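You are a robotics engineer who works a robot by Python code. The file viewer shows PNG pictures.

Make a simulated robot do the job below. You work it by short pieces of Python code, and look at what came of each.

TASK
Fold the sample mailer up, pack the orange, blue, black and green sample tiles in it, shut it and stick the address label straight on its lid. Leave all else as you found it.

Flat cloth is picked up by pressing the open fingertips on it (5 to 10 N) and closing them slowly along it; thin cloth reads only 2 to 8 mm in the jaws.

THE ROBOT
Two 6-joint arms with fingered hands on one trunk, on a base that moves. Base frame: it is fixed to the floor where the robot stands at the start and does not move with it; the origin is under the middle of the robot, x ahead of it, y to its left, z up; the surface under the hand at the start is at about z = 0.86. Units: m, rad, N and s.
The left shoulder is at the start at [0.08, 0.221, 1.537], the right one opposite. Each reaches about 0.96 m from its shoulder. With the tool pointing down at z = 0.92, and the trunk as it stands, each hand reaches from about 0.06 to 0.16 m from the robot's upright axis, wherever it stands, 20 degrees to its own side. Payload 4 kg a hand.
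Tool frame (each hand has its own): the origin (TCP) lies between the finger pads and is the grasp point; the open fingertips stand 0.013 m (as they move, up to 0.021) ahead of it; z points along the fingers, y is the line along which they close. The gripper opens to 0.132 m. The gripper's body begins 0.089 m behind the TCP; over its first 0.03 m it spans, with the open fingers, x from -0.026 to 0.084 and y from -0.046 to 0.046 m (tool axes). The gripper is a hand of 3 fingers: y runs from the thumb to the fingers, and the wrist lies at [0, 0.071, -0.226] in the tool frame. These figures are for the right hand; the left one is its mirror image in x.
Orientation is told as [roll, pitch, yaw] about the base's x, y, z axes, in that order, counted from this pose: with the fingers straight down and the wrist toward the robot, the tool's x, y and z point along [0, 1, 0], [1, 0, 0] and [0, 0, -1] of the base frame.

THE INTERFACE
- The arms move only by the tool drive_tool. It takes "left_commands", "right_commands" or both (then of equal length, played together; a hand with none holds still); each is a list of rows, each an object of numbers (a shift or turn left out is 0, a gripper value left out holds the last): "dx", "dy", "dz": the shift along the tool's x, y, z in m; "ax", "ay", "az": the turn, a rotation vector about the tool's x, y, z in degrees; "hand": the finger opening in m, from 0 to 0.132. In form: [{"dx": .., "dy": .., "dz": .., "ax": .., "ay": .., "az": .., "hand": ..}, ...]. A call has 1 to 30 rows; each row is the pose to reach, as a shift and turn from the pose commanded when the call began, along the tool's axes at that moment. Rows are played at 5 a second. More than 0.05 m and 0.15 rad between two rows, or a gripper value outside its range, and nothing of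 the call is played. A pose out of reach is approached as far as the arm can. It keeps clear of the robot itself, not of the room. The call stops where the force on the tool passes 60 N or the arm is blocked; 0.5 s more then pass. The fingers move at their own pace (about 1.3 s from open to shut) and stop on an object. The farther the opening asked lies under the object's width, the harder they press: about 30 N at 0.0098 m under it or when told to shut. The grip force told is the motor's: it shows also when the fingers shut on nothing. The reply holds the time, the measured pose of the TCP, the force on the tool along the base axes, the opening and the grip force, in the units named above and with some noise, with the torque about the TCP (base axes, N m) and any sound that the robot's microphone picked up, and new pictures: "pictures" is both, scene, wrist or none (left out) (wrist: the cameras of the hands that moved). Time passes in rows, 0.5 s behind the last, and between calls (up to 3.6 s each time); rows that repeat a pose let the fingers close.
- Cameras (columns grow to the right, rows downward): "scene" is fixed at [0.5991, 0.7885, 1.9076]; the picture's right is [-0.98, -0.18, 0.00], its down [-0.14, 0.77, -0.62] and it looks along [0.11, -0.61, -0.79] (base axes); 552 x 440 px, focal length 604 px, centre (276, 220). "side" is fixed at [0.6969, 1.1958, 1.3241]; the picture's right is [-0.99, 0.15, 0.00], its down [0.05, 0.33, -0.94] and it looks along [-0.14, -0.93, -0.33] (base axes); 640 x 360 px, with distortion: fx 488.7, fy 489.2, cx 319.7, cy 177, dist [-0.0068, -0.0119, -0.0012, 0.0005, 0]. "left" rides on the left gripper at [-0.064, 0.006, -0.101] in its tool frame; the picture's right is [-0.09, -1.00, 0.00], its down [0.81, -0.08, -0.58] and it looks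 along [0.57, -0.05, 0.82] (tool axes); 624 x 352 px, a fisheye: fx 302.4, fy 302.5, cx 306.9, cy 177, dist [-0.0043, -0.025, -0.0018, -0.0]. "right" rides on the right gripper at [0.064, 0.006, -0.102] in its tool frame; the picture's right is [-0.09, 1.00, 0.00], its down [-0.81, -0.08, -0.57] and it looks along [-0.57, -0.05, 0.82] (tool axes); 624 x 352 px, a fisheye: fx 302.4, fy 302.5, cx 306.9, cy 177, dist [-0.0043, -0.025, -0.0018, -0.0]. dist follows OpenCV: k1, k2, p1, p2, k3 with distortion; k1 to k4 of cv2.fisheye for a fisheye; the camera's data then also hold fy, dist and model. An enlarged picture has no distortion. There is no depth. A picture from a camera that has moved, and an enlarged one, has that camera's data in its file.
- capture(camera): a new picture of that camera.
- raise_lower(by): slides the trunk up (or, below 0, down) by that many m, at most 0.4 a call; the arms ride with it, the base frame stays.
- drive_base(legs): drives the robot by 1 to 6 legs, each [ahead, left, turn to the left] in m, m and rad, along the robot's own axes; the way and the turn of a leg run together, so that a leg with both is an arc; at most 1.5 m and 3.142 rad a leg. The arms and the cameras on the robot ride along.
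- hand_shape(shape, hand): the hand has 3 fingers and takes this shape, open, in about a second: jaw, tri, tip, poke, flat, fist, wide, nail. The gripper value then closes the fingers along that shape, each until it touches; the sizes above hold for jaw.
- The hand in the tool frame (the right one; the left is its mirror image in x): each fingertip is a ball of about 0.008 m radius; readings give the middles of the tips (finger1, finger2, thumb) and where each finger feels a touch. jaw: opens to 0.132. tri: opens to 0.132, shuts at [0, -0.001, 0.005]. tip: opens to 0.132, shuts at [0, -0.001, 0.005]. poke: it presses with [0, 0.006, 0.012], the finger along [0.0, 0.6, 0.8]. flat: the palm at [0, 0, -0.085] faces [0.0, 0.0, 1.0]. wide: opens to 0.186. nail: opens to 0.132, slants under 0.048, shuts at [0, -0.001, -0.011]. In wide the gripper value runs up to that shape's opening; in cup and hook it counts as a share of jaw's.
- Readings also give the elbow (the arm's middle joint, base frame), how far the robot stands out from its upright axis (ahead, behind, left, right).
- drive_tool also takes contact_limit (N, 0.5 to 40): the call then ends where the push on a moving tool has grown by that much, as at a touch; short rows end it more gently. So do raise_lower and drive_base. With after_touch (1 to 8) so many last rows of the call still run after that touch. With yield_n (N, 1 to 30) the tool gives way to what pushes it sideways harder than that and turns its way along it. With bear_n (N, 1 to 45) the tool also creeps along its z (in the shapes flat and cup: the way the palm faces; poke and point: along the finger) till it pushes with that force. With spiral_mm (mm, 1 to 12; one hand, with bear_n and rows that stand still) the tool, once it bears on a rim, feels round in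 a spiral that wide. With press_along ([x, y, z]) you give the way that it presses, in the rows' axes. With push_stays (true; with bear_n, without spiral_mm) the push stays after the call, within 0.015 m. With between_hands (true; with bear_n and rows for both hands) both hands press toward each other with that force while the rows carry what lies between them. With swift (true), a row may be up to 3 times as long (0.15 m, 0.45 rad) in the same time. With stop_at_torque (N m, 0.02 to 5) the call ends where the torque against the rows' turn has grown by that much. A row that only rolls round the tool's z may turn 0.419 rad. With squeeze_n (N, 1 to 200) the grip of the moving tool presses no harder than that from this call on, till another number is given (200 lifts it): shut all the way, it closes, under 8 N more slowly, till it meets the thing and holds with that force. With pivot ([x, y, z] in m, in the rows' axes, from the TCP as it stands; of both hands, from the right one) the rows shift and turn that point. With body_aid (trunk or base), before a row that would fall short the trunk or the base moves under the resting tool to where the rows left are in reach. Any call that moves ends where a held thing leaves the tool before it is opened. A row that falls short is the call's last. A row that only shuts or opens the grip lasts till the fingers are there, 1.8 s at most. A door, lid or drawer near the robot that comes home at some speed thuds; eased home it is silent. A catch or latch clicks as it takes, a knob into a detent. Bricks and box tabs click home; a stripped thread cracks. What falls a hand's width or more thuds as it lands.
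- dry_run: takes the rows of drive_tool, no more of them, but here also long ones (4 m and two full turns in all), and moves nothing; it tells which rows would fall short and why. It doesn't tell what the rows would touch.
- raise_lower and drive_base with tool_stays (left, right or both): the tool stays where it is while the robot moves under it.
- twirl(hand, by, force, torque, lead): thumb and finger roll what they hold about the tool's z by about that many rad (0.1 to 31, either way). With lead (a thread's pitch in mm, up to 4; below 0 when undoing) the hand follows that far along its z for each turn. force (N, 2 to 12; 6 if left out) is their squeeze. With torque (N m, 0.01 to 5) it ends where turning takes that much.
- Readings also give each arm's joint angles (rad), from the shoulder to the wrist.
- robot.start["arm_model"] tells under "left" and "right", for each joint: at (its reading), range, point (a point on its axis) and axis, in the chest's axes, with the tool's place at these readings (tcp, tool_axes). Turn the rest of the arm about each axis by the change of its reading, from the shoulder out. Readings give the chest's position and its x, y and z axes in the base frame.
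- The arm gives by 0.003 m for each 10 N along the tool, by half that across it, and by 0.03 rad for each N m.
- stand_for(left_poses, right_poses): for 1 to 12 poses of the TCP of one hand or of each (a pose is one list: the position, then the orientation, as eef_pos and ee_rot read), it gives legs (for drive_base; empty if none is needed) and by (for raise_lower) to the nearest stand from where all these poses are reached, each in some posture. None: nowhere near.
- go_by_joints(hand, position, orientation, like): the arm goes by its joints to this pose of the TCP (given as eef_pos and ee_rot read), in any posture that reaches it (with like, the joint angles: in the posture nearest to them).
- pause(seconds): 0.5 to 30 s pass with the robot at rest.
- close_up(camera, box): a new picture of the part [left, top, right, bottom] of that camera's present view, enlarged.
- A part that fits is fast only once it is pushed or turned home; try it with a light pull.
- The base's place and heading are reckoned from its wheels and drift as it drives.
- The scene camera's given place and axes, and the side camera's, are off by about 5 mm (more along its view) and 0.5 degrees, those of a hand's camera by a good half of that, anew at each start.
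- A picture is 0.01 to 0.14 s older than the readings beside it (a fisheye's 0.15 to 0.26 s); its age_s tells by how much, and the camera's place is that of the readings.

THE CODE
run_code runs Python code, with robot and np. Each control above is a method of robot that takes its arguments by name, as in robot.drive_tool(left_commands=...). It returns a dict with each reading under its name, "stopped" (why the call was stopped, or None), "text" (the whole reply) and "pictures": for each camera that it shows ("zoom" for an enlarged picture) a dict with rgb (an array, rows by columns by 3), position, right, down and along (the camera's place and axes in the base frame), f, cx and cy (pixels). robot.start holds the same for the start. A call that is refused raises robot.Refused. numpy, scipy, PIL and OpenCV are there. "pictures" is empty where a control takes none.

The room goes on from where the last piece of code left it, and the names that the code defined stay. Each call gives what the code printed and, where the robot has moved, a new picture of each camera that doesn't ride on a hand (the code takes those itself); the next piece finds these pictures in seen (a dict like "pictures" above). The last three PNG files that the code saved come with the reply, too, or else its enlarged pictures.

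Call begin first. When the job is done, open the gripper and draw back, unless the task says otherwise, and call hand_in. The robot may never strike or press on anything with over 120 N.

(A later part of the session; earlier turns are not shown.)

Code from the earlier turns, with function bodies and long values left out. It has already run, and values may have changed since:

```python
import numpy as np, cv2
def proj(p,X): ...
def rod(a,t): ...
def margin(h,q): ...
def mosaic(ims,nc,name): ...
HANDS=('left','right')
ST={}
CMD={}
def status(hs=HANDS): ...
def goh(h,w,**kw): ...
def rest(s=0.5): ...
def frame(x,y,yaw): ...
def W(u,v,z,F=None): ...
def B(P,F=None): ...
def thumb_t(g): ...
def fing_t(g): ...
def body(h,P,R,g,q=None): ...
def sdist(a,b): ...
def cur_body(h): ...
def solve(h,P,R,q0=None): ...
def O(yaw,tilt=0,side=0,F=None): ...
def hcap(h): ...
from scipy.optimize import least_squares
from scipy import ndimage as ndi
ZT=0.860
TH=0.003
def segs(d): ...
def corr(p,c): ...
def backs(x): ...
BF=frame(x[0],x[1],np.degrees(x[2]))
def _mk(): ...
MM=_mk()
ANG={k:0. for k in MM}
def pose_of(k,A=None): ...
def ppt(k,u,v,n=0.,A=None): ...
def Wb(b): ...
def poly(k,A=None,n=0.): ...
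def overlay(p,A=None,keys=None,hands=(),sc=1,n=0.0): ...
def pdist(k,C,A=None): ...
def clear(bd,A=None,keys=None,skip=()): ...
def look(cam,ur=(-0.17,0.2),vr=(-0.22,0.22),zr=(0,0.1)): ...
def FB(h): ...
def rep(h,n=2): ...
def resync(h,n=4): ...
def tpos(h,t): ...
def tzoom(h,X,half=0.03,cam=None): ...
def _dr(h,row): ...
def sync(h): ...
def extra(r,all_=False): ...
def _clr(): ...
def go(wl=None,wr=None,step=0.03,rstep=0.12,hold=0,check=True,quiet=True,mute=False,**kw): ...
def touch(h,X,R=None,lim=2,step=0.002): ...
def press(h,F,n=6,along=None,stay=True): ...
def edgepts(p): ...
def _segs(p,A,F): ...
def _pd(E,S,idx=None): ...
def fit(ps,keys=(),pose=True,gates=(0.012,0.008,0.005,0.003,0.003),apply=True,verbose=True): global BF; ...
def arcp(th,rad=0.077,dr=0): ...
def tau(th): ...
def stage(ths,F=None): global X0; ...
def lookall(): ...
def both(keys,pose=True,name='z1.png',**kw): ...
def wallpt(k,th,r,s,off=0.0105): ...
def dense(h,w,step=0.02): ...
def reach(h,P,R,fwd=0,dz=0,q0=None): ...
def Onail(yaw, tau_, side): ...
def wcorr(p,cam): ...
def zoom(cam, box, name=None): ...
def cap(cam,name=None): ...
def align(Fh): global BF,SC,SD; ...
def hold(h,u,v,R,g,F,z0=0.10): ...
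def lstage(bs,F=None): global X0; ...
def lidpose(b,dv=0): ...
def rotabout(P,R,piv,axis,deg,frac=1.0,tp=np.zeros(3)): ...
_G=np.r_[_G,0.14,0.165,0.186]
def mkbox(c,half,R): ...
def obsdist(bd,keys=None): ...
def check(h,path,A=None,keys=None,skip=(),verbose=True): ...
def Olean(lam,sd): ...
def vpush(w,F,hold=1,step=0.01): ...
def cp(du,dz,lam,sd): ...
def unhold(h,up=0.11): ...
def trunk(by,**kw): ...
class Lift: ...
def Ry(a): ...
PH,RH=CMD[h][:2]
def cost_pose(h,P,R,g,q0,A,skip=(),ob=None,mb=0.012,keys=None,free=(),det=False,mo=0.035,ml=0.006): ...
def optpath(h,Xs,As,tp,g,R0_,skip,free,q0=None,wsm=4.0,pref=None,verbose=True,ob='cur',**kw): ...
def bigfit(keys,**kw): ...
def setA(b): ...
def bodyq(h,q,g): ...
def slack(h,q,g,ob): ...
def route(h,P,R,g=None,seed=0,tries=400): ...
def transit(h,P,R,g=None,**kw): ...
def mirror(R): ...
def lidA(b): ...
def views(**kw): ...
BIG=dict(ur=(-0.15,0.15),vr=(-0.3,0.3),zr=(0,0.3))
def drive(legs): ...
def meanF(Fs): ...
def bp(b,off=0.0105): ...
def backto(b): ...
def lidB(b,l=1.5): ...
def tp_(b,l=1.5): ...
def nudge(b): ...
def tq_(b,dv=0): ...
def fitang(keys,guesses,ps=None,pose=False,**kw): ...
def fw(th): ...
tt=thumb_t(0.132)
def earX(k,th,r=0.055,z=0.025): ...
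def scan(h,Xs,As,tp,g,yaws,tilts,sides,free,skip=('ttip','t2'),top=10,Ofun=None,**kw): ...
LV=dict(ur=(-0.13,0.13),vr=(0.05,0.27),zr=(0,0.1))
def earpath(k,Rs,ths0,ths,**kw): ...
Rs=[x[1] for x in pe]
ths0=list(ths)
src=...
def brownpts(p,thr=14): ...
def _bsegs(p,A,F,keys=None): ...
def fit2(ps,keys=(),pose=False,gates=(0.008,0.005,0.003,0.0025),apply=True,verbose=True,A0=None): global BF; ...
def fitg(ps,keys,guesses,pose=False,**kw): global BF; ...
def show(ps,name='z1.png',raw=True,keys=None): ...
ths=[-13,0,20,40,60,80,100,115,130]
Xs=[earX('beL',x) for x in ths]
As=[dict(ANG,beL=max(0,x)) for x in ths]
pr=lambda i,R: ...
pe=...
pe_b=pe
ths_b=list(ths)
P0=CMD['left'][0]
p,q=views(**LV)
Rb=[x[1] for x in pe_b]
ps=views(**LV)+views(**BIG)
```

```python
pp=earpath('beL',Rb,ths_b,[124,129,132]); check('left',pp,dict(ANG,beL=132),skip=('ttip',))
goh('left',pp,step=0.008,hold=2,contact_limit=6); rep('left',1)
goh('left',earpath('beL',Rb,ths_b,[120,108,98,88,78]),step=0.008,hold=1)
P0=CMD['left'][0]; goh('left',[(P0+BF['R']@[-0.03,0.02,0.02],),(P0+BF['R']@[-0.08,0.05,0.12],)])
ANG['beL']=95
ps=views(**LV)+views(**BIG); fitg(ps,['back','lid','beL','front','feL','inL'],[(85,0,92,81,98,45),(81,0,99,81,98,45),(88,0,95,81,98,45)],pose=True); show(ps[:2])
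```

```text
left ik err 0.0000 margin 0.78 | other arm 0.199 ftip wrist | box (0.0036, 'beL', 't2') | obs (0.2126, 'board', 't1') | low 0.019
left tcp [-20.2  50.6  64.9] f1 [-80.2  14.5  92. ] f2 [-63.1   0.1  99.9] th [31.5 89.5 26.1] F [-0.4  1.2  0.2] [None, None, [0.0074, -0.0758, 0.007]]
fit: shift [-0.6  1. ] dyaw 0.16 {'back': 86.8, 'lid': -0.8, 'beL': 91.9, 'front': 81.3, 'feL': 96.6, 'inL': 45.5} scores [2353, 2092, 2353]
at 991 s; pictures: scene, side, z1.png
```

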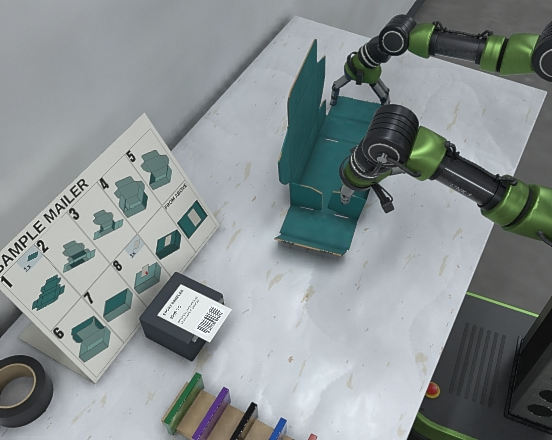

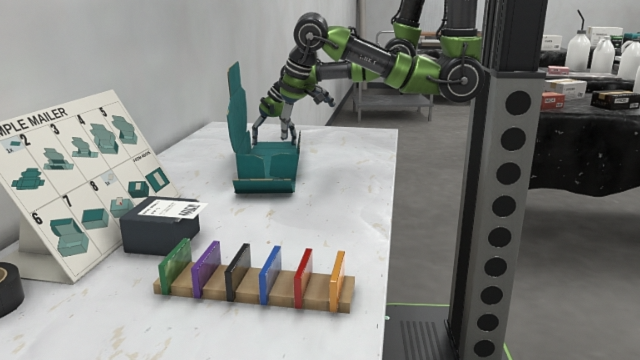

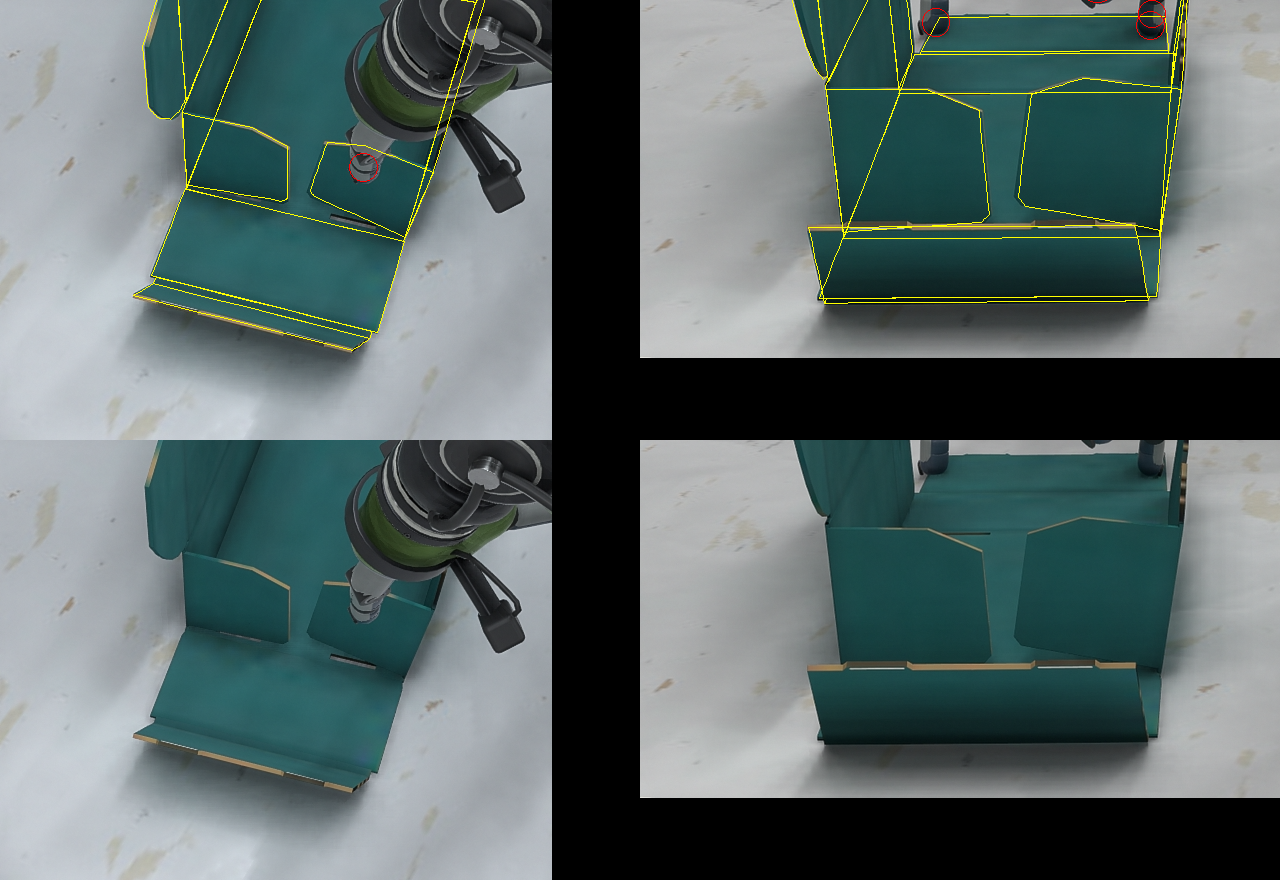

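```python
src='''
def sideA(n,a,b,**kw):
    A=dict(ANG); A['side'+n]=a; A['sp'+n]=b/2; A['in'+n]=b/2; A.update(kw); return A
def rollpose(h,n,a,b,rt,rf,u0,side,thumb_out=True,off=0.0098,offf=None):
    """thumb (or fingers) on the outer wall at rt, the others on the inner flap at rf"""
    s=1 if n=='L' else -1; A=sideA(n,a,b); offf=off if offf is None else offf
    Xo=ppt('side'+n,u0,s*(0.120+rt),-off,A); Xi=ppt('in'+n,u0,s*(0.2055+rf),-offf,A)
    T,Fg=(Xo,Xi) if thumb_out else (Xi,Xo)
    nrm=pose_of(('in' if thumb_out else 'side')+n,A)[0][:,2]     # inward normal of the panel that the finger pair touches
    for it in range(3):
        F2=Fg if it==0 else Fg-nrm*0.012*abs(x@nrm)
        y=F2-T; d=np.linalg.norm(y); y/=d
        z0=np.cross(y,[1,0,0.])*(1 if (s>0)==thumb_out else -1)*-1
        z=z0*np.cos(np.radians(side))+np.array([1.,0,0])*np.sin(np.radians(side)); x=np.cross(y,z)
    g=float(np.interp(d,[fing_t(k)[1]-thumb_t(k)[1] for k in _G],_G)); R=BF['R']@np.stack([x,y,z],1)
    return (Wb(T)-R@thumb_t(g),R,g),A
'''
exec(src)
RH=(W(0,-0.075,0.0155),O(180,2,-15),0.07); qh=solve('right',*RH[:2]); obh=body('right',*RH,qh); print(np.round(qh,2),clear(obh)[:3])
for to,u0 in((True,0.0),(False,-0.03)):
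  for side in (0,15):
    print('thumb_out',to,'side',side); q=None
    for a,b,rt,rf in [(62,50,0.06,0.055),(90,50,0.06,0.055),(90,90,0.06,0.055),(90,120,0.055,0.055),(90,150,0.045,0.055),(90,180,0.035,0.052)]:
        (P,R_,g),A=rollpose('left','L',a,b,rt,rf,u0,side,to)
        q=solve('left',P,R_,q)
        if q is None: print(a,b,'unreachable',np.round(R_[:,2]@BF['R'],2)); continue
        bd=body('left',P,R_,g,q)
        print(a,b,'tcp',np.round(B(P),3),'z',np.round(R_[:,2]@BF['R'],2),'g %.3f'%g,'m %.2f'%margin('left',q),clear(bd,A,skip=('ttip','ftip'))[0],obsdist(bd),'%.3f'%sdist(bd,obh)[0],'low %.3f'%((bd[0][:,2]-bd[1]).min()-ZT))
```

```text
Traceback (most recent call last):
  File "code111", line 19, in <module>
    RH=(W(0,-0.075,0.0155),O(180,2,-15),0.07); qh=solve('right',*RH[:2]); obh=body('right',*RH,qh); print(np.round(qh,2),clear(obh)[:3])
                                                                                                          ~~~~~~~~^^^^^^
TypeError: unsupported operand type(s) for *: 'NoneType' and 'float'
at 991 s; pictures: none, as the robot has not moved
```

```python
for y,si in [(170,-15),(160,-15),(150,-15),(135,-10),(120,0),(90,0),(-170,-15),(-160,-15),(-150,-15),(160,-5)]:
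    for ti in (2,):
        R_=O(y,ti,si); P=W(-0.0,-0.072,0.0155); q=solve('right',P,R_)
        if q is None: print(y,si,None); continue
        bd=body('right',P,R_,0.06,q); print(y,si,np.round(q,2),'m %.2f'%margin('right',q),clear(bd,keys=[k for k in MM if k!='floor'])[0],'wrist',np.round(B(P+R_@[0,0.071,-0.226]),3))
```

```text
170 -15 [-0.24  0.07  0.    1.39  0.   -0.76 -2.73] m 0.27 (0.0122, 'back', 't1') wrist [-0.072 -0.119  0.236]
160 -15 [-0.27  0.06  0.    1.41 -0.19 -0.79 -2.43] m 0.57 (0.0151, 'front', 'f1') wrist [-0.079 -0.106  0.236]
150 -15 [-0.31  0.06  0.    1.41 -0.36 -0.85 -2.15] m 0.85 (0.0152, 'front', 'f1') wrist [-0.084 -0.092  0.236]
135 -10 [-0.39  0.11  0.    1.36 -0.58 -1.07 -1.82] m 0.94 (0.0146, 'sideR', 'ttip') wrist [-0.073 -0.055  0.24 ]
120 0 [-0.44  0.26  0.    1.17 -0.67 -1.36 -1.63] m 0.65 (0.0083, 'sideR', 'ttip') wrist [-0.032 -0.017  0.244]
90 0 [-0.44  0.37  0.    1.02 -0.62 -1.63 -1.19] m 0.38 (0.0039, 'sideR', 'ttip') wrist [-0.    -0.009  0.244]
-170 -15 [-0.18  0.13  0.    1.33  0.36 -0.83  2.99] m 0.01 (0.0079, 'back', 't1') wrist [-0.052 -0.141  0.236]
-160 -15 [-0.16  0.16  0.    1.28  0.49 -0.9   2.75] m 0.25 (0.0086, 'back', 't1') wrist [-0.039 -0.149  0.236]
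-150 -15 [-0.14  0.2   0.    1.23  0.59 -0.98  2.54] m 0.46 (0.0111, 'back', 't1') wrist [-0.025 -0.155  0.236]
160 -5 [-0.35  0.12  0.    1.36 -0.38 -0.91 -2.35] m 0.65 (0.0143, 'back', 't1') wrist [-0.066 -0.069  0.243]
at 991 s; pictures: none, as the robot has not moved
```

```python
RH=(W(0,-0.072,0.0155),O(165,2,-15),0.06); qh=solve('right',*RH[:2]); obh=body('right',*RH,qh); print(np.round(qh,2),clear(obh)[:3])
def rolltest(h,n,obh,cases,seq=[(62,50,0.06,0.055),(90,50,0.06,0.055),(90,90,0.06,0.055),(90,120,0.055,0.055),(90,150,0.045,0.055),(90,180,0.035,0.052)]):
  for to,u0,side in cases:
    print('thumb_out',to,'side',side); q=None
    for a,b,rt,rf in seq:
        (P,R_,g),A=rollpose(h,n,a,b,rt,rf,u0,side,to)
        q=solve(h,P,R_,q)
        if q is None: print(a,b,'unreachable',np.round(R_[:,2]@BF['R'],2)); continue
        bd=body(h,P,R_,g,q)
        print(' ',a,b,'tcp',np.round(B(P),3),'z',np.round(R_[:,2]@BF['R'],2),'g %.3f'%g,'m %.2f'%margin(h,q),'q4,6 %.1f %.1f'%(q[4],q[6]),clear(bd,A,skip=('ttip','ftip'))[0],obsdist(bd),'%.3f'%sdist(bd,obh)[0],'low %.3f'%((bd[0][:,2]-bd[1]).min()-ZT))
rolltest('left','L',obh,[(True,0,0),(True,0,15),(False,-0.03,0),(False,-0.03,15)])
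```

```text
[-0.25  0.07  0.    1.4  -0.1  -0.77 -2.58] [(-0.0022, 'floor', 'ftip'), (0.0144, 'back', 't1'), (0.0158, 'front', 'f1')]
thumb_out True side 0
  62 50 tcp [0.    0.155 0.092] z [ 0.   -0.99 -0.13] g 0.067 m 0.49 q4,6 0.7 -1.9 (0.0063, 'inL', 'f2') (0.091, 'disp', 'wrist') 0.196 low 0.030
  90 50 tcp [0.    0.109 0.098] z [-0.   -0.82 -0.58] g 0.067 m 0.41 q4,6 0.3 -1.5 (0.0063, 'inL', 'f2') (0.2009, 'disp', 'palm') 0.139 low 0.053
  90 90 tcp [0.    0.096 0.082] z [ 0.   -0.44 -0.9 ] g 0.061 m 0.26 q4,6 -0.2 -1.3 (0.0054, 'sideL', 't2') (0.2232, 'board', 't1') 0.112 low 0.053
  90 120 tcp [0.    0.096 0.065] z [-0.   -0.12 -0.99] g 0.052 m 0.18 q4,6 -0.5 -1.2 (0.0037, 'sideL', 't2') (0.2248, 'board', 't2') 0.066 low 0.048
  90 150 tcp [0.    0.103 0.047] z [ 0.    0.13 -0.99] g 0.035 m 0.14 q4,6 -0.7 -1.1 (0.0023, 'sideL', 't2') (0.2229, 'board', 'ttip') 0.012 low 0.031
  90 180 tcp [0.    0.115 0.036] z [-0.    0.28 -0.96] g 0.010 m 0.13 q4,6 -0.8 -1.0 (0.0023, 'sideL', 't2') (0.2212, 'board', 't2') -0.007 low 0.020
thumb_out True side 15
  62 50 tcp [-0.001  0.157  0.093] z [ 0.26 -0.96 -0.09] g 0.068 m 0.63 q4,6 0.8 -1.8 (0.0062, 'inL', 'f2') (0.1202, 'disp', 'wrist') 0.196 low 0.028
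  90 50 tcp [-0.001  0.11   0.099] z [ 0.26 -0.81 -0.53] g 0.068 m 0.61 q4,6 0.3 -1.4 (0.0062, 'inL', 'f2') (0.2146, 'disp', 'palm') 0.139 low 0.053
  90 90 tcp [-0.001  0.097  0.083] z [ 0.26 -0.45 -0.86] g 0.062 m 0.43 q4,6 -0.3 -1.1 (0.0057, 'sideL', 't2') (0.2261, 'board', 'ttip') 0.110 low 0.053
  90 120 tcp [-0.001  0.095  0.066] z [ 0.26 -0.15 -0.95] g 0.053 m 0.31 q4,6 -0.6 -1.0 (0.0037, 'sideL', 't2') (0.2251, 'board', 'ttip') 0.059 low 0.048
  90 150 tcp [-0.001  0.102  0.047] z [ 0.26  0.1  -0.96] g 0.037 m 0.24 q4,6 -0.8 -0.9 (0.0024, 'sideL', 't2') (0.2229, 'board', 'ttip') 0.004 low 0.029
  90 180 tcp [-0.001  0.115  0.036] z [ 0.26  0.26 -0.93] g 0.011 m 0.21 q4,6 -0.9 -0.9 (0.0024, 'sideL', 't2') (0.2212, 'board', 'ttip') -0.015 low 0.017
thumb_out False side 0
62 50 unreachable [ 0.   -0.99 -0.13]
  90 50 tcp [-0.03   0.109  0.097] z [-0.   -0.82 -0.58] g 0.067 m 0.24 q4,6 1.6 1.3 (0.0069, 'sideL', 'f2') (0.1092, 'disp', 'wrist') 0.138 low 0.053
  90 90 tcp [-0.03   0.098  0.082] z [ 0.   -0.44 -0.9 ] g 0.061 m 0.46 q4,6 1.2 1.5 (0.0064, 'sideL', 'f2') (0.2091, 'disp', 'wrist') 0.108 low 0.053
  90 120 tcp [-0.03   0.097  0.065] z [-0.   -0.12 -0.99] g 0.052 m 0.54 q4,6 0.8 1.7 (0.0055, 'sideL', 'f2') (0.233, 'board', 'cam') 0.101 low 0.047
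  90 150 tcp [-0.03   0.104  0.047] z [ 0.    0.13 -0.99] g 0.035 m 0.57 q4,6 0.5 1.8 (0.0045, 'sideL', 'f2') (0.2362, 'board', 'cam') 0.090 low 0.032
  90 180 tcp [-0.03   0.116  0.037] z [-0.    0.28 -0.96] g 0.010 m 0.57 q4,6 0.4 1.9 (0.004, 'sideL', 'f2') (0.2335, 'board', 'cam') 0.099 low 0.021
thumb_out False side 15
62 50 unreachable [ 0.26 -0.95 -0.15]
  90 50 tcp [-0.031  0.11   0.097] z [ 0.26 -0.77 -0.58] g 0.068 m 0.43 q4,6 1.6 1.1 (0.0065, 'sideL', 'f2') (0.1528, 'disp', 'wrist') 0.138 low 0.051
  90 90 tcp [-0.031  0.098  0.082] z [ 0.26 -0.42 -0.87] g 0.062 m 0.67 q4,6 1.2 1.4 (0.0065, 'sideL', 'f2') (0.2361, 'disp', 'wrist') 0.108 low 0.050
  90 120 tcp [-0.031  0.097  0.065] z [ 0.26 -0.12 -0.96] g 0.052 m 0.76 q4,6 0.8 1.6 (0.0053, 'sideL', 'f2') (0.2412, 'board', 'ftip') 0.099 low 0.044
  90 150 tcp [-0.031  0.104  0.047] z [ 0.26  0.12 -0.96] g 0.036 m 0.79 q4,6 0.5 1.7 (0.0045, 'sideL', 'f2') (0.2393, 'board', 'ftip') 0.089 low 0.032
  90 180 tcp [-0.031  0.117  0.037] z [ 0.26  0.26 -0.93] g 0.011 m 0.78 q4,6 0.3 1.8 (0.0041, 'sideL', 'f2') (0.2375, 'board', 'ftip') 0.099 low 0.021
at 991 s; pictures: none, as the robot has not moved
```

```python
RH=(W(0,-0.074,0.0155),O(168,2.5,-20),0.06); qh=solve('right',*RH[:2]); obh=body('right',*RH,qh); print(np.round(qh,2),clear(obh)[:3])
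SEQ=[(62,50,0.06,0.055),(90,50,0.06,0.055),(90,90,0.058,0.055),(90,120,0.045,0.052),(90,150,0.034,0.048),(90,165,0.031,0.047),(90,180,0.030,0.047)]
rolltest('left','L',obh,[(True,0,10)],SEQ)
g=0.06; tg=thumb_t(g); q=None
for a,b,ti in [(0,38,42),(0,45,42),(20,55,42),(45,57,42),(70,58,42),(90,58,42),(90,80,42)]:
    A=sideA('L',a,max(b,45)); X=Wb(ppt('inL',0,0.2055+0.058,-0.0098,sideA('L',a,b))); R_=O(-90,ti,10); P=X-R_@tg
    q=solve('left',P,R_,q); bd=body('left',P,R_,g,q)
    print(a,b,np.round(B(X),3),'m %.2f'%margin('left',q),clear(bd,A,skip=('ttip',))[0],obsdist(bd),'%.3f'%sdist(bd,obh)[0],'low %.3f'%((bd[0][:,2]-bd[1]).min()-ZT))
```

```text
[-0.19  0.06  0.    1.39  0.11 -0.73 -2.77] [(-0.0028, 'floor', 'ftip'), (0.0133, 'back', 't1'), (0.0156, 'front', 'f1')]
thumb_out True side 10
  62 50 tcp [-0.001  0.156  0.092] z [ 0.17 -0.98 -0.1 ] g 0.067 m 0.57 q4,6 0.8 -1.8 (0.0062, 'inL', 'f2') (0.108, 'disp', 'wrist') 0.200 low 0.029
  90 50 tcp [-0.001  0.109  0.099] z [ 0.17 -0.82 -0.55] g 0.067 m 0.53 q4,6 0.3 -1.4 (0.0062, 'inL', 'f2') (0.209, 'disp', 'palm') 0.149 low 0.054
  90 90 tcp [-0.001  0.097  0.082] z [ 0.17 -0.47 -0.87] g 0.062 m 0.39 q4,6 -0.2 -1.2 (0.0056, 'sideL', 't2') (0.2255, 'board', 't2') 0.119 low 0.051
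  90 120 tcp [-0.001  0.098  0.061] z [ 0.17 -0.3  -0.94] g 0.053 m 0.35 q4,6 -0.4 -1.1 (0.005, 'sideL', 't2') (0.2228, 'board', 't2') 0.111 low 0.038
  90 150 tcp [-0.001  0.106  0.045] z [ 0.17 -0.21 -0.96] g 0.033 m 0.36 q4,6 -0.5 -1.1 (0.0046, 'sideL', 't2') (0.2207, 'board', 't2') 0.107 low 0.027
  90 165 tcp [-0.001  0.111  0.04 ] z [ 0.17 -0.17 -0.97] g 0.021 m 0.35 q4,6 -0.5 -1.1 (0.0049, 'sideL', 't2') (0.22, 'board', 't1') 0.101 low 0.024
  90 180 tcp [-0.001  0.117  0.037] z [ 0.17 -0.09 -0.98] g 0.009 m 0.33 q4,6 -0.6 -1.1 (0.0019, 'feL', 'f2') (0.2198, 'board', 't1') 0.089 low 0.023
0 38 [0.    0.257 0.031] m 0.59 (0.0096, 'inL', 't2') (0.1246, 'disp', 'palm') 0.245 low 0.023
0 45 [0.    0.253 0.038] m 0.57 (0.0023, 'inL', 't2') (0.1299, 'disp', 'palm') 0.243 low 0.030
20 55 [0.    0.223 0.087] m 0.43 (0.0057, 'inL', 't2') (0.1695, 'disp', 't1') 0.229 low 0.078
45 57 [-0.     0.175  0.122] m 0.34 (0.0075, 'inL', 't2') (0.2202, 'disp', 't1') 0.191 low 0.114
70 58 [0.    0.118 0.134] m 0.31 (0.0077, 'inL', 't2') (0.255, 'board', 't1') 0.134 low 0.126
90 58 [0.    0.073 0.125] m 0.34 (0.0067, 'inL', 't2') (0.2655, 'board', 't1') 0.093 low 0.117
90 80 [0.    0.061 0.105] m 0.39 (0.0048, 'inL', 't2') (0.2622, 'board', 't1') 0.080 low 0.097
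at 991 s; pictures: none, as the robot has not moved
```

```python
g=0.06; tg=thumb_t(g); RA=O(-90,44,10)
def liftA(a,b,r=0.058,n='L',R_=None):
    R_=RA if R_ is None else R_; s=1 if n=='L' else -1
    return (Wb(ppt('in'+n,0,s*(0.2055+r),-0.0098,sideA(n,a,b)))-R_@tg,R_,0.06)
x=liftA(0,36); transit('left',x[0]+BF['R']@[0,0.035,0.02],x[1],0.06)
unhold('right',0.11)
transit('right',W(0,-0.074,0.11),RH[1],0.06)
goh('right',[(W(0,-0.074,0.028),)],hold=1); rest(); rep('right',1)
print(touch('right',W(0,-0.074,0.006),step=0.002)); press('right',25,n=8); rep('right',1)
ps=views(**LV)+views(**BIG); fitg(ps,['back','beL','front','feL'],[(87,92,81,97)],pose=True); show(ps[2:])
```

```text
right tcp [ -1.2 -73.1  27.7] f1 [-40.6 -74.8  20.2] f2 [-35.6 -52.5  28.6] th [ 37.3 -78.7  22.5] F [ 0.1 -0.1 -0.2] 
True
right tcp [  1.  -74.6  19.3] f1 [-39.7 -76.1  11.9] f2 [-33.4 -54.1  20.4] th [ 39.4 -80.1  13.8] F [-5.9 -1.9 24.6] [[0.0161, 0.0405, 0.0141], None, [0.0054, -0.0433, 0.0147]]
fit: shift [ 0.1 -0.1] dyaw -0.01 {'back': 86.8, 'beL': 91.2, 'front': 82.0, 'feL': 96.5} scores [2093]
at 1019 s; pictures: scene, side, z1.png
```

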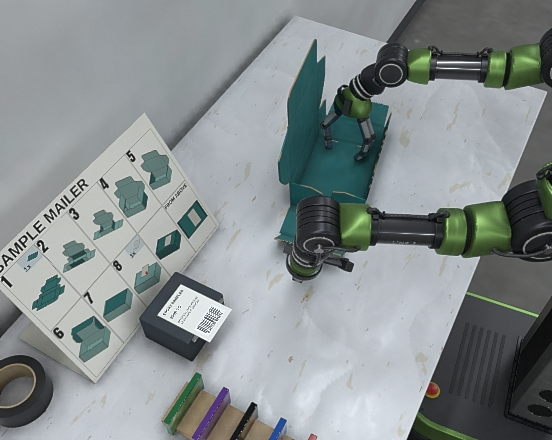

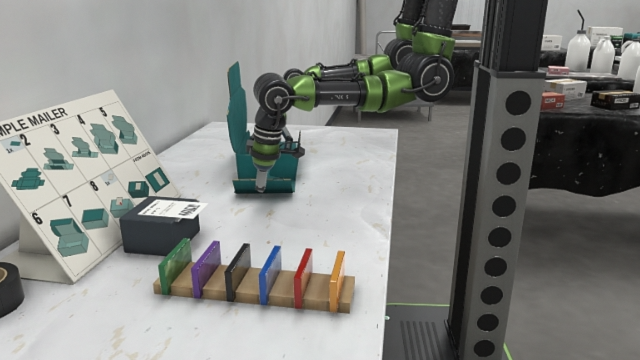

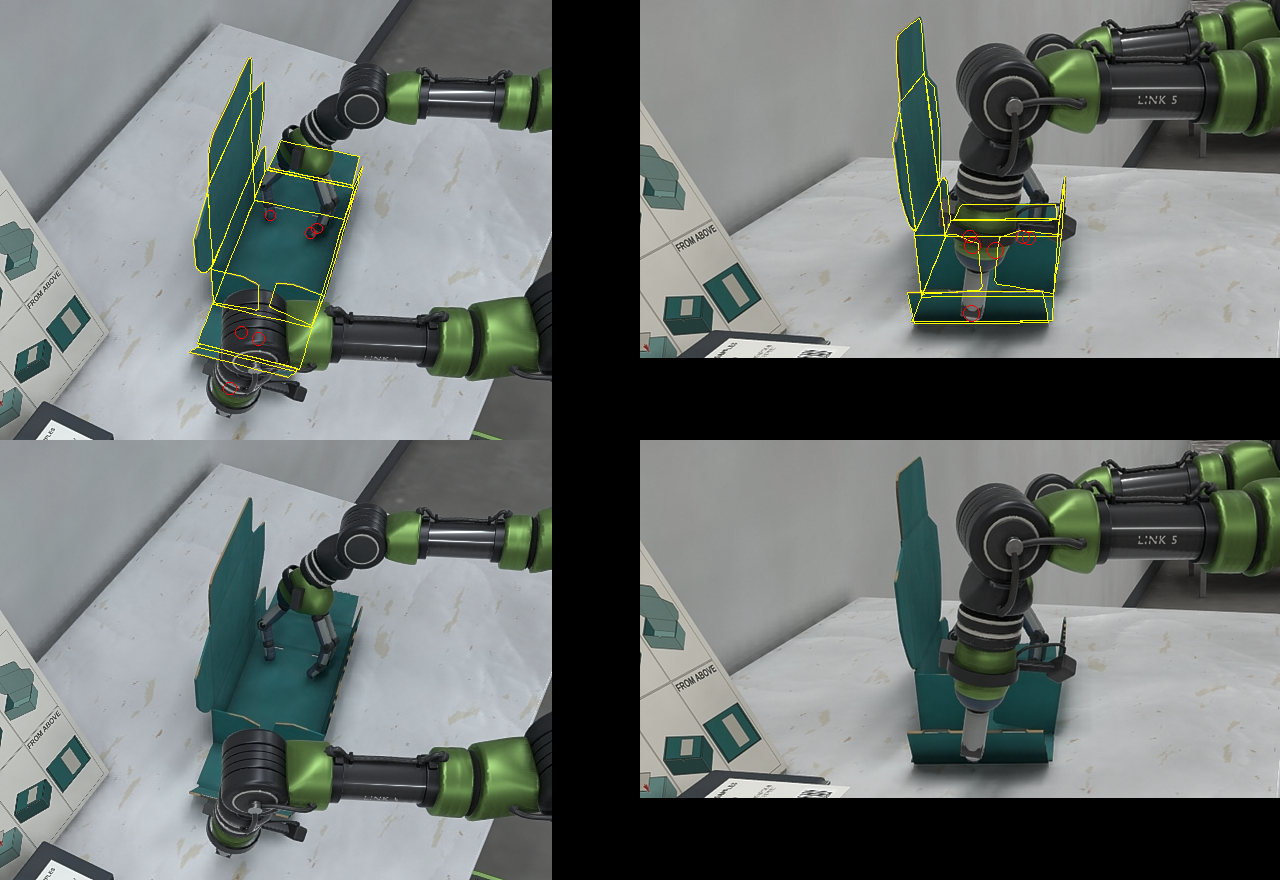

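```python
goh('left',[liftA(0,36)],step=0.01,hold=1)
goh('left',[liftA(a,b) for a,b in [(0,45),(5,49),(12,53),(20,55),(30,56),(40,57),(50,57)]],step=0.008,hold=2,contact_limit=8); rep('left',1)
LV=dict(ur=(-0.13,0.13),vr=(0.03,0.25),zr=(0,0.16))
ps=views(**LV); w=hcap('left'); ANG.update(sideA('L',50,57)); fit2(ps+[w],['sideL','spL','inL']); show(ps+[w],raw=False)
```

```text
left tcp [ -3.8 140.7 154.2] f1 [-20.5 110.  173.3] f2 [  3.3 109.6 178.5] th [  1.7 166.4 124.8] F [-0.2  0.   0.1] 
fit: shift [0. 0.] dyaw 0.00 {'sideL': 48.4, 'spL': 37.9, 'inL': 26.9} score 866/3132
at 1029 s; pictures: scene, side, z1.png
```

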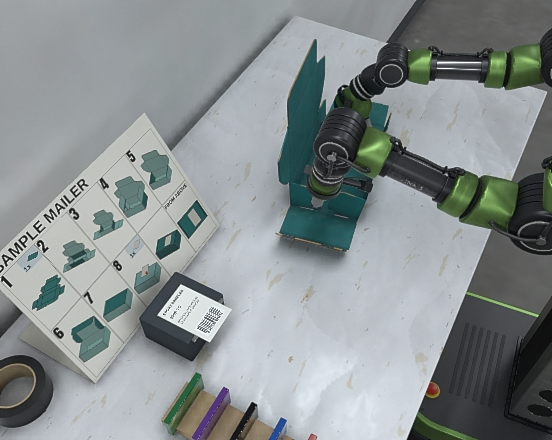

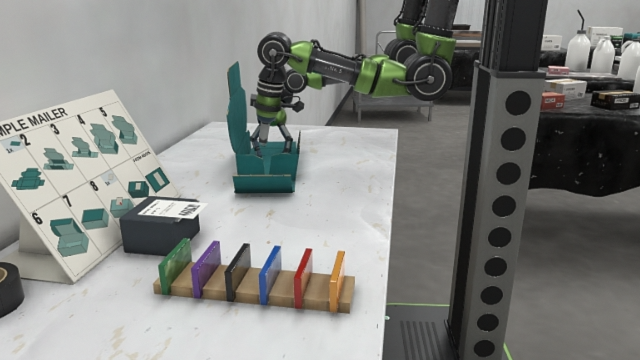

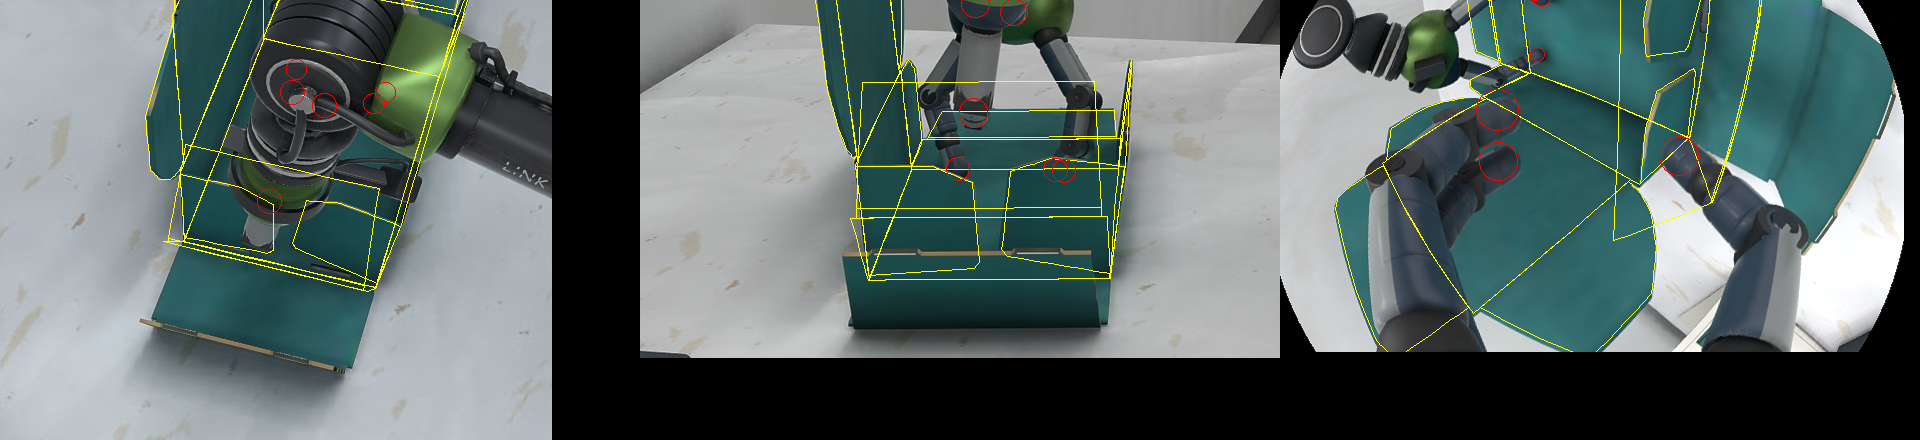

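```python
ps=views(**LV)+views(**BIG)
ANG.update(sideA('L',0,50)); fitg(ps,['sideL','spL','inL'],[(0,25,25),(3,25,25),(3,28,28),(6,25,25)],pose=True); show(ps[:2]); rep('right',1)
```

```text
fit: shift [ 0.2 -0. ] dyaw -0.04 {'sideL': 0.5, 'spL': 18.5, 'inL': 34.0} scores [2539, 2533, 1999, 2538]
right tcp [  0.4 -73.1  20.3] f1 [-38.8 -75.9  13.2] f2 [-34.  -52.5  21.4] th [ 38.3 -79.1  14.5] F [-5.6 -0.3 24.1] [[0.0163, 0.0392, 0.0144], None, [0.0055, -0.0429, 0.0126]]
at 1030 s; pictures: scene, side, z1.png
```

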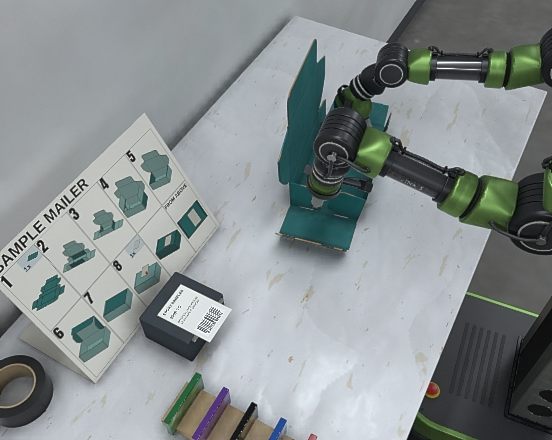

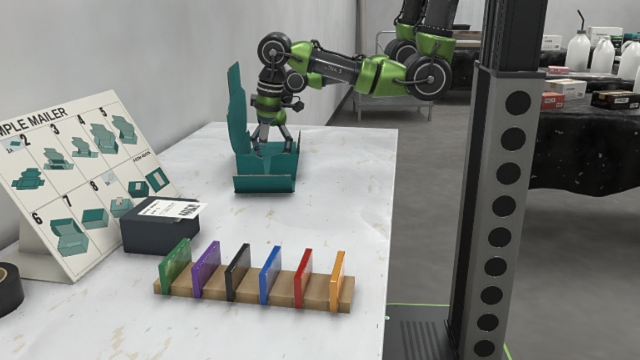

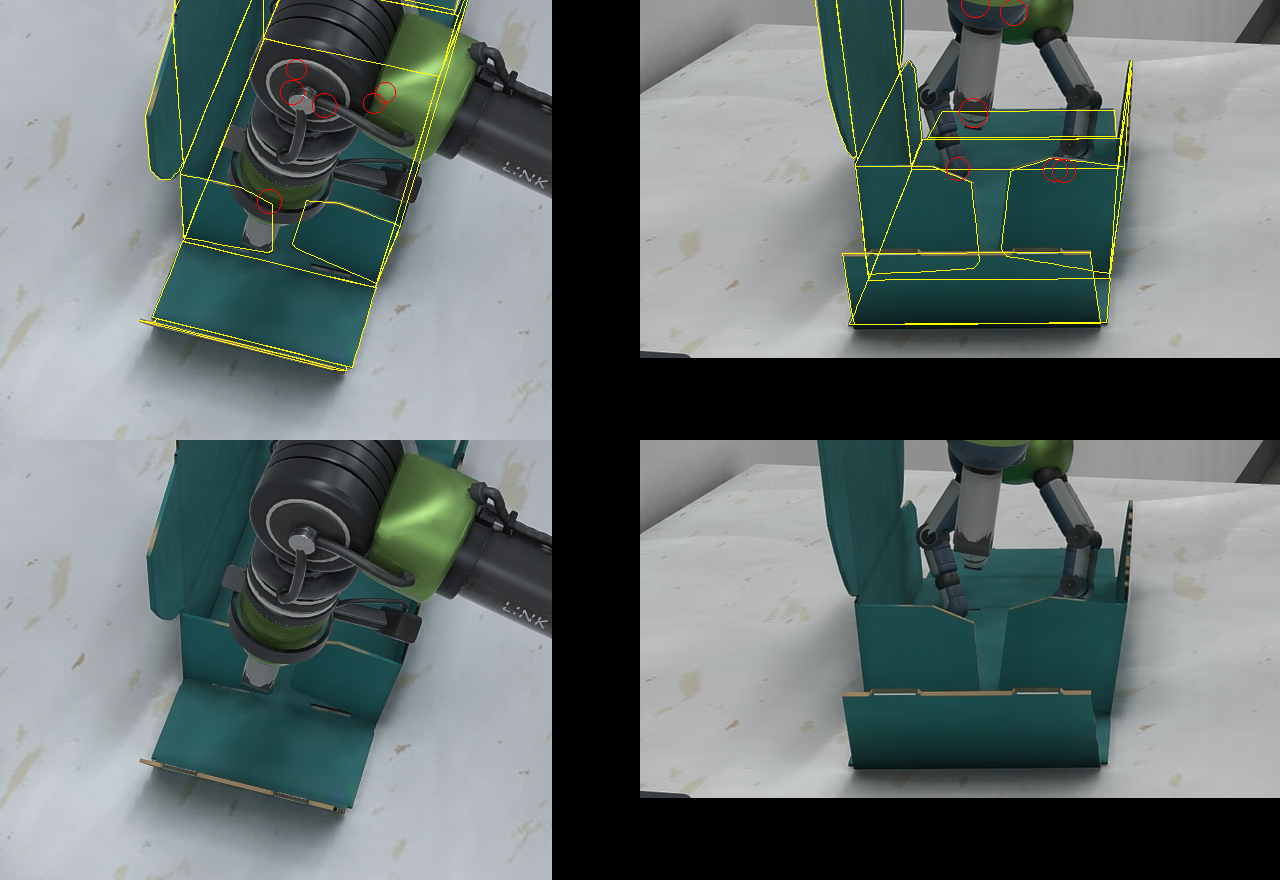

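```python
src='''
def pinchpose(n,a,b,r=0.055,mis=0,side=15,u0=0.,back=0.):
    """mis>0: the hand lags behind the flap's turn (stays more outside)"""
    s=1 if n=='L' else -1; A=sideA(n,a,b); Rk=pose_of('in'+n,A)[0]; d=Rk[:,1]*s; y=Rk[:,2]
    z=-d*np.cos(np.radians(side))+np.array([1.,0,0])*np.sin(np.radians(side)); R=np.stack([np.cross(y,z),y,z],1)
    R=BF['R']@rod(np.array([1.,0,0]),-s*np.radians(mis))@R; X=Wb(ppt('in'+n,u0,s*(0.2055+r),0,A))
    return (X-R@np.array([0,-0.0005,0.0045+back]),R),A
'''
exec(src)
obh=cur_body('right'); q=None
PS=[(0,52,0),(10,52,0),(20,52,2),(30,51,5),(40,50,8),(50,49,12),(60,48,15),(68,47,18)]
for a,b,mis in PS:
    (P,R_),A=pinchpose('L',a,b,mis=mis); q=solve('left',P,R_,q)
    if q is None: print(a,None); continue
    bd=body('left',P,R_,0.003,q)
    print(a,b,np.round(B(P),3),np.round(R_[:,2]@BF['R'],2),'m %.2f'%margin('left',q),clear(bd,A,skip=('ttip','ftip'))[0],obsdist(bd),'%.3f'%sdist(bd,obh)[0],'low %.3f'%((bd[0][:,2]-bd[1]).min()-ZT))
print(ST['trunk travel left (down, up)'])
```

```text
0 52 [-0.001  0.241  0.051] [ 0.26 -0.59 -0.76] m 0.64 (0.0042, 'inL', 't2') (0.1311, 'disp', 'palm') 0.269 low 0.034
10 52 [-0.001  0.231  0.071] [ 0.26 -0.45 -0.85] m 0.55 (0.0042, 'inL', 't2') (0.1585, 'disp', 't0') 0.259 low 0.055
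20 52 [-0.001  0.217  0.09 ] [ 0.26 -0.33 -0.91] m 0.46 (0.0045, 'inL', 't2') (0.1759, 'disp', 't1') 0.248 low 0.074
30 51 [-0.001  0.201  0.105] [ 0.26 -0.23 -0.94] m 0.37 (0.0047, 'inL', 'f2') (0.1962, 'disp', 't1') 0.218 low 0.091
40 50 [-0.001  0.184  0.117] [ 0.26 -0.13 -0.96] m 0.28 (0.0042, 'inL', 'f2') (0.2196, 'disp', 't1') 0.183 low 0.103
50 49 [-0.001  0.164  0.127] [ 0.26 -0.05 -0.96] m 0.21 (0.0035, 'inL', 'f2') (0.2308, 'board', 'ftip') 0.149 low 0.111
60 48 [-0.001  0.143  0.133] [ 0.26  0.05 -0.96] m 0.14 (0.0029, 'inL', 'f2') (0.2404, 'board', 'ftip') 0.111 low 0.117
68 47 [-0.001  0.125  0.135] [ 0.26  0.12 -0.96] m 0.09 (0.0023, 'inL', 'f2') (0.2483, 'board', 'ftip') 0.082 low 0.118
[-0.79, 0.05]
at 1030 s; pictures: none, as the robot has not moved
```

```python
pz=lambda a,b,mis,**k: pinchpose('L',a,b,mis=mis,side=20,**k)[0]
P,R_=pz(0.5,52.5,0,back=0.05); transit('left',P,R_,0.05)
goh('left',[pz(0.5,52.5,0)],step=0.012,hold=1,contact_limit=5); rep('left',1)
goh('left',[(None,None,0.0)],hold=7,squeeze_n=10); rep('left',1); status(('left',))
goh('left',[pz(*x) for x in [(5,52,0),(10,52,0),(20,52,2),(30,51,5)]],step=0.006,hold=2,contact_limit=12); rep('left',1)
ps=views(**LV); w=hcap('left'); ANG.update(sideA('L',30,51)); fit2(ps+[w],['sideL','spL','inL']); show(ps+[w],raw=False)
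```

```text
resync left (array([ 1.4,  0.6, -2. ]), 0.0049)
left tcp [ -0.8 239.3  52.9] f1 [-10.8 207.9  65.7] f2 [ 13.3 212.7  72.4] th [  0.6 264.7  30.1] F [-0.1 -0.   0.1] 
left tcp [ -0.7 239.1  52.7] f1 [ -9.9 227.6  50.7] f2 [ 12.5 232.6  56.8] th [  0.3 242.5  45. ] F [ 0.4 -0.2 -0.1] [[-0.0102, 0.002, 0.0046], [0.0109, 0.0015, 0.0054], [0.0005, -0.0013, 0.0045]]
  left P [0.6643 0.0516 0.9127] err mm [ 0.7 -1.1  0.2] rot err 0.002 F [-0.8, -0.2, -0.4] gap 0.0001 grip 9.6 {'left_touch': [[-0.0102, 0.002, 0.0046], [0.0109, 0.0015, 0.0054], [0.0005, -0.0013, 0.0045]]}
left tcp [ -1.4 201.  106.1] f1 [-11.  192.4  99.4] f2 [ 11.7 193.3 107.2] th [ -0.5 207.3 100.1] F [-0.3 -0.2 -1.9] [[-0.0114, 0.0014, 0.0045], [0.0125, 0.0022, 0.0049], [-0.0004, -0.0011, 0.0046]]
fit: shift [0. 0.] dyaw 0.00 {'sideL': 30.7, 'spL': 40.0, 'inL': 8.6} score 1625/2589
at 1043 s; pictures: scene, side, z1.png
```

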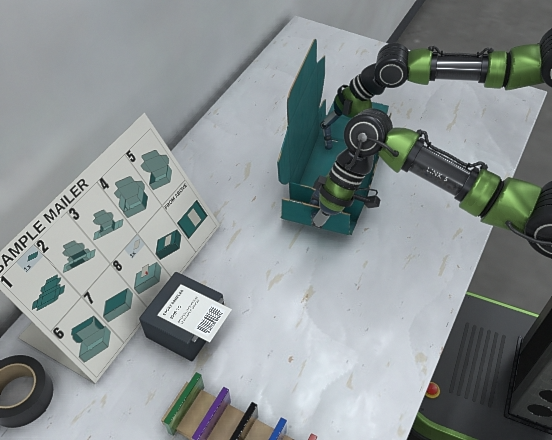

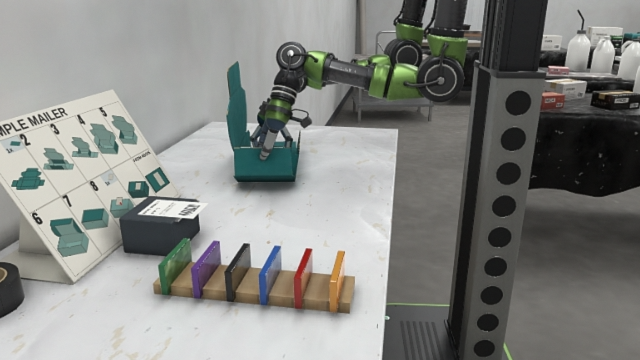

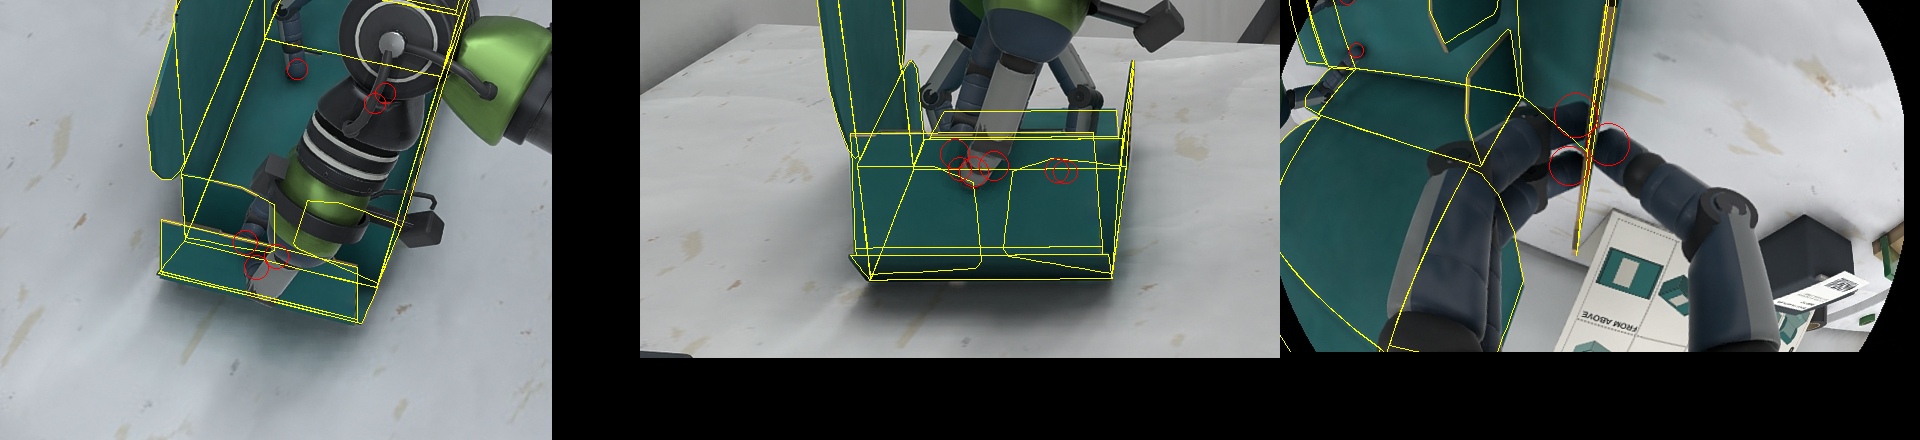

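```python
goh('left',[pz(*x) for x in [(40,50,8),(50,49,12),(60,48,15),(68,48,19)]],step=0.006,hold=2,contact_limit=12); rep('left',1)
ps=views(**LV); w=hcap('left'); ANG.update(sideA('L',68,48)); fit2(ps+[w],['sideL','inL']); show(ps+[w],raw=False)
goh('left',[pz(*x) for x in [(60,48,15),(52,49,12),(45,50,10)]],step=0.008,hold=3); rep('left',2)
goh('left',[(None,None,0.05)],hold=3); rest()
ps=views(**LV); w=hcap('left'); ANG.update(sideA('L',45,50)); fit2(ps+[w],['sideL','inL']); show(ps+[w],'z2.png',raw=False); rep('left',1)
```

```text
left tcp [ -1.4 125.1 134.2] f1 [-10.9 119.4 124.9] f2 [ 11.7 116.5 131.6] th [ -0.5 133.1 130.9] F [-1.5  1.4 -0.9] [[-0.0108, 0.0012, 0.0031], [0.0117, 0.0036, 0.0035], [-0.0007, -0.0021, 0.0057]]
fit: shift [0. 0.] dyaw 0.00 {'sideL': 66.9, 'inL': 26.1} score 1788/2944
left tcp [ -1.8 172.9 122.6] f1 [-11.3 165.5 114.6] f2 [ 11.  164.8 121.8] th [ -0.8 180.1 117.7] F [ 0.9  0.4 -0.1] [[-0.0109, 0.0009, 0.0037], [0.0117, 0.0027, 0.0036], [0.0002, -0.0011, 0.0042]]
fit: shift [0. 0.] dyaw 0.00 {'sideL': 39.0, 'inL': 37.6} score 1377/2770
left tcp [ -1.5 172.8 122.1] f1 [-11.3 138.8 116.5] f2 [ 11.4 140.1 123.9] th [ -0.1 206.5 115. ] F [-0.1 -0.  -0.2]
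at 1055 s; pictures: scene, side, z1.png, z2.png
```

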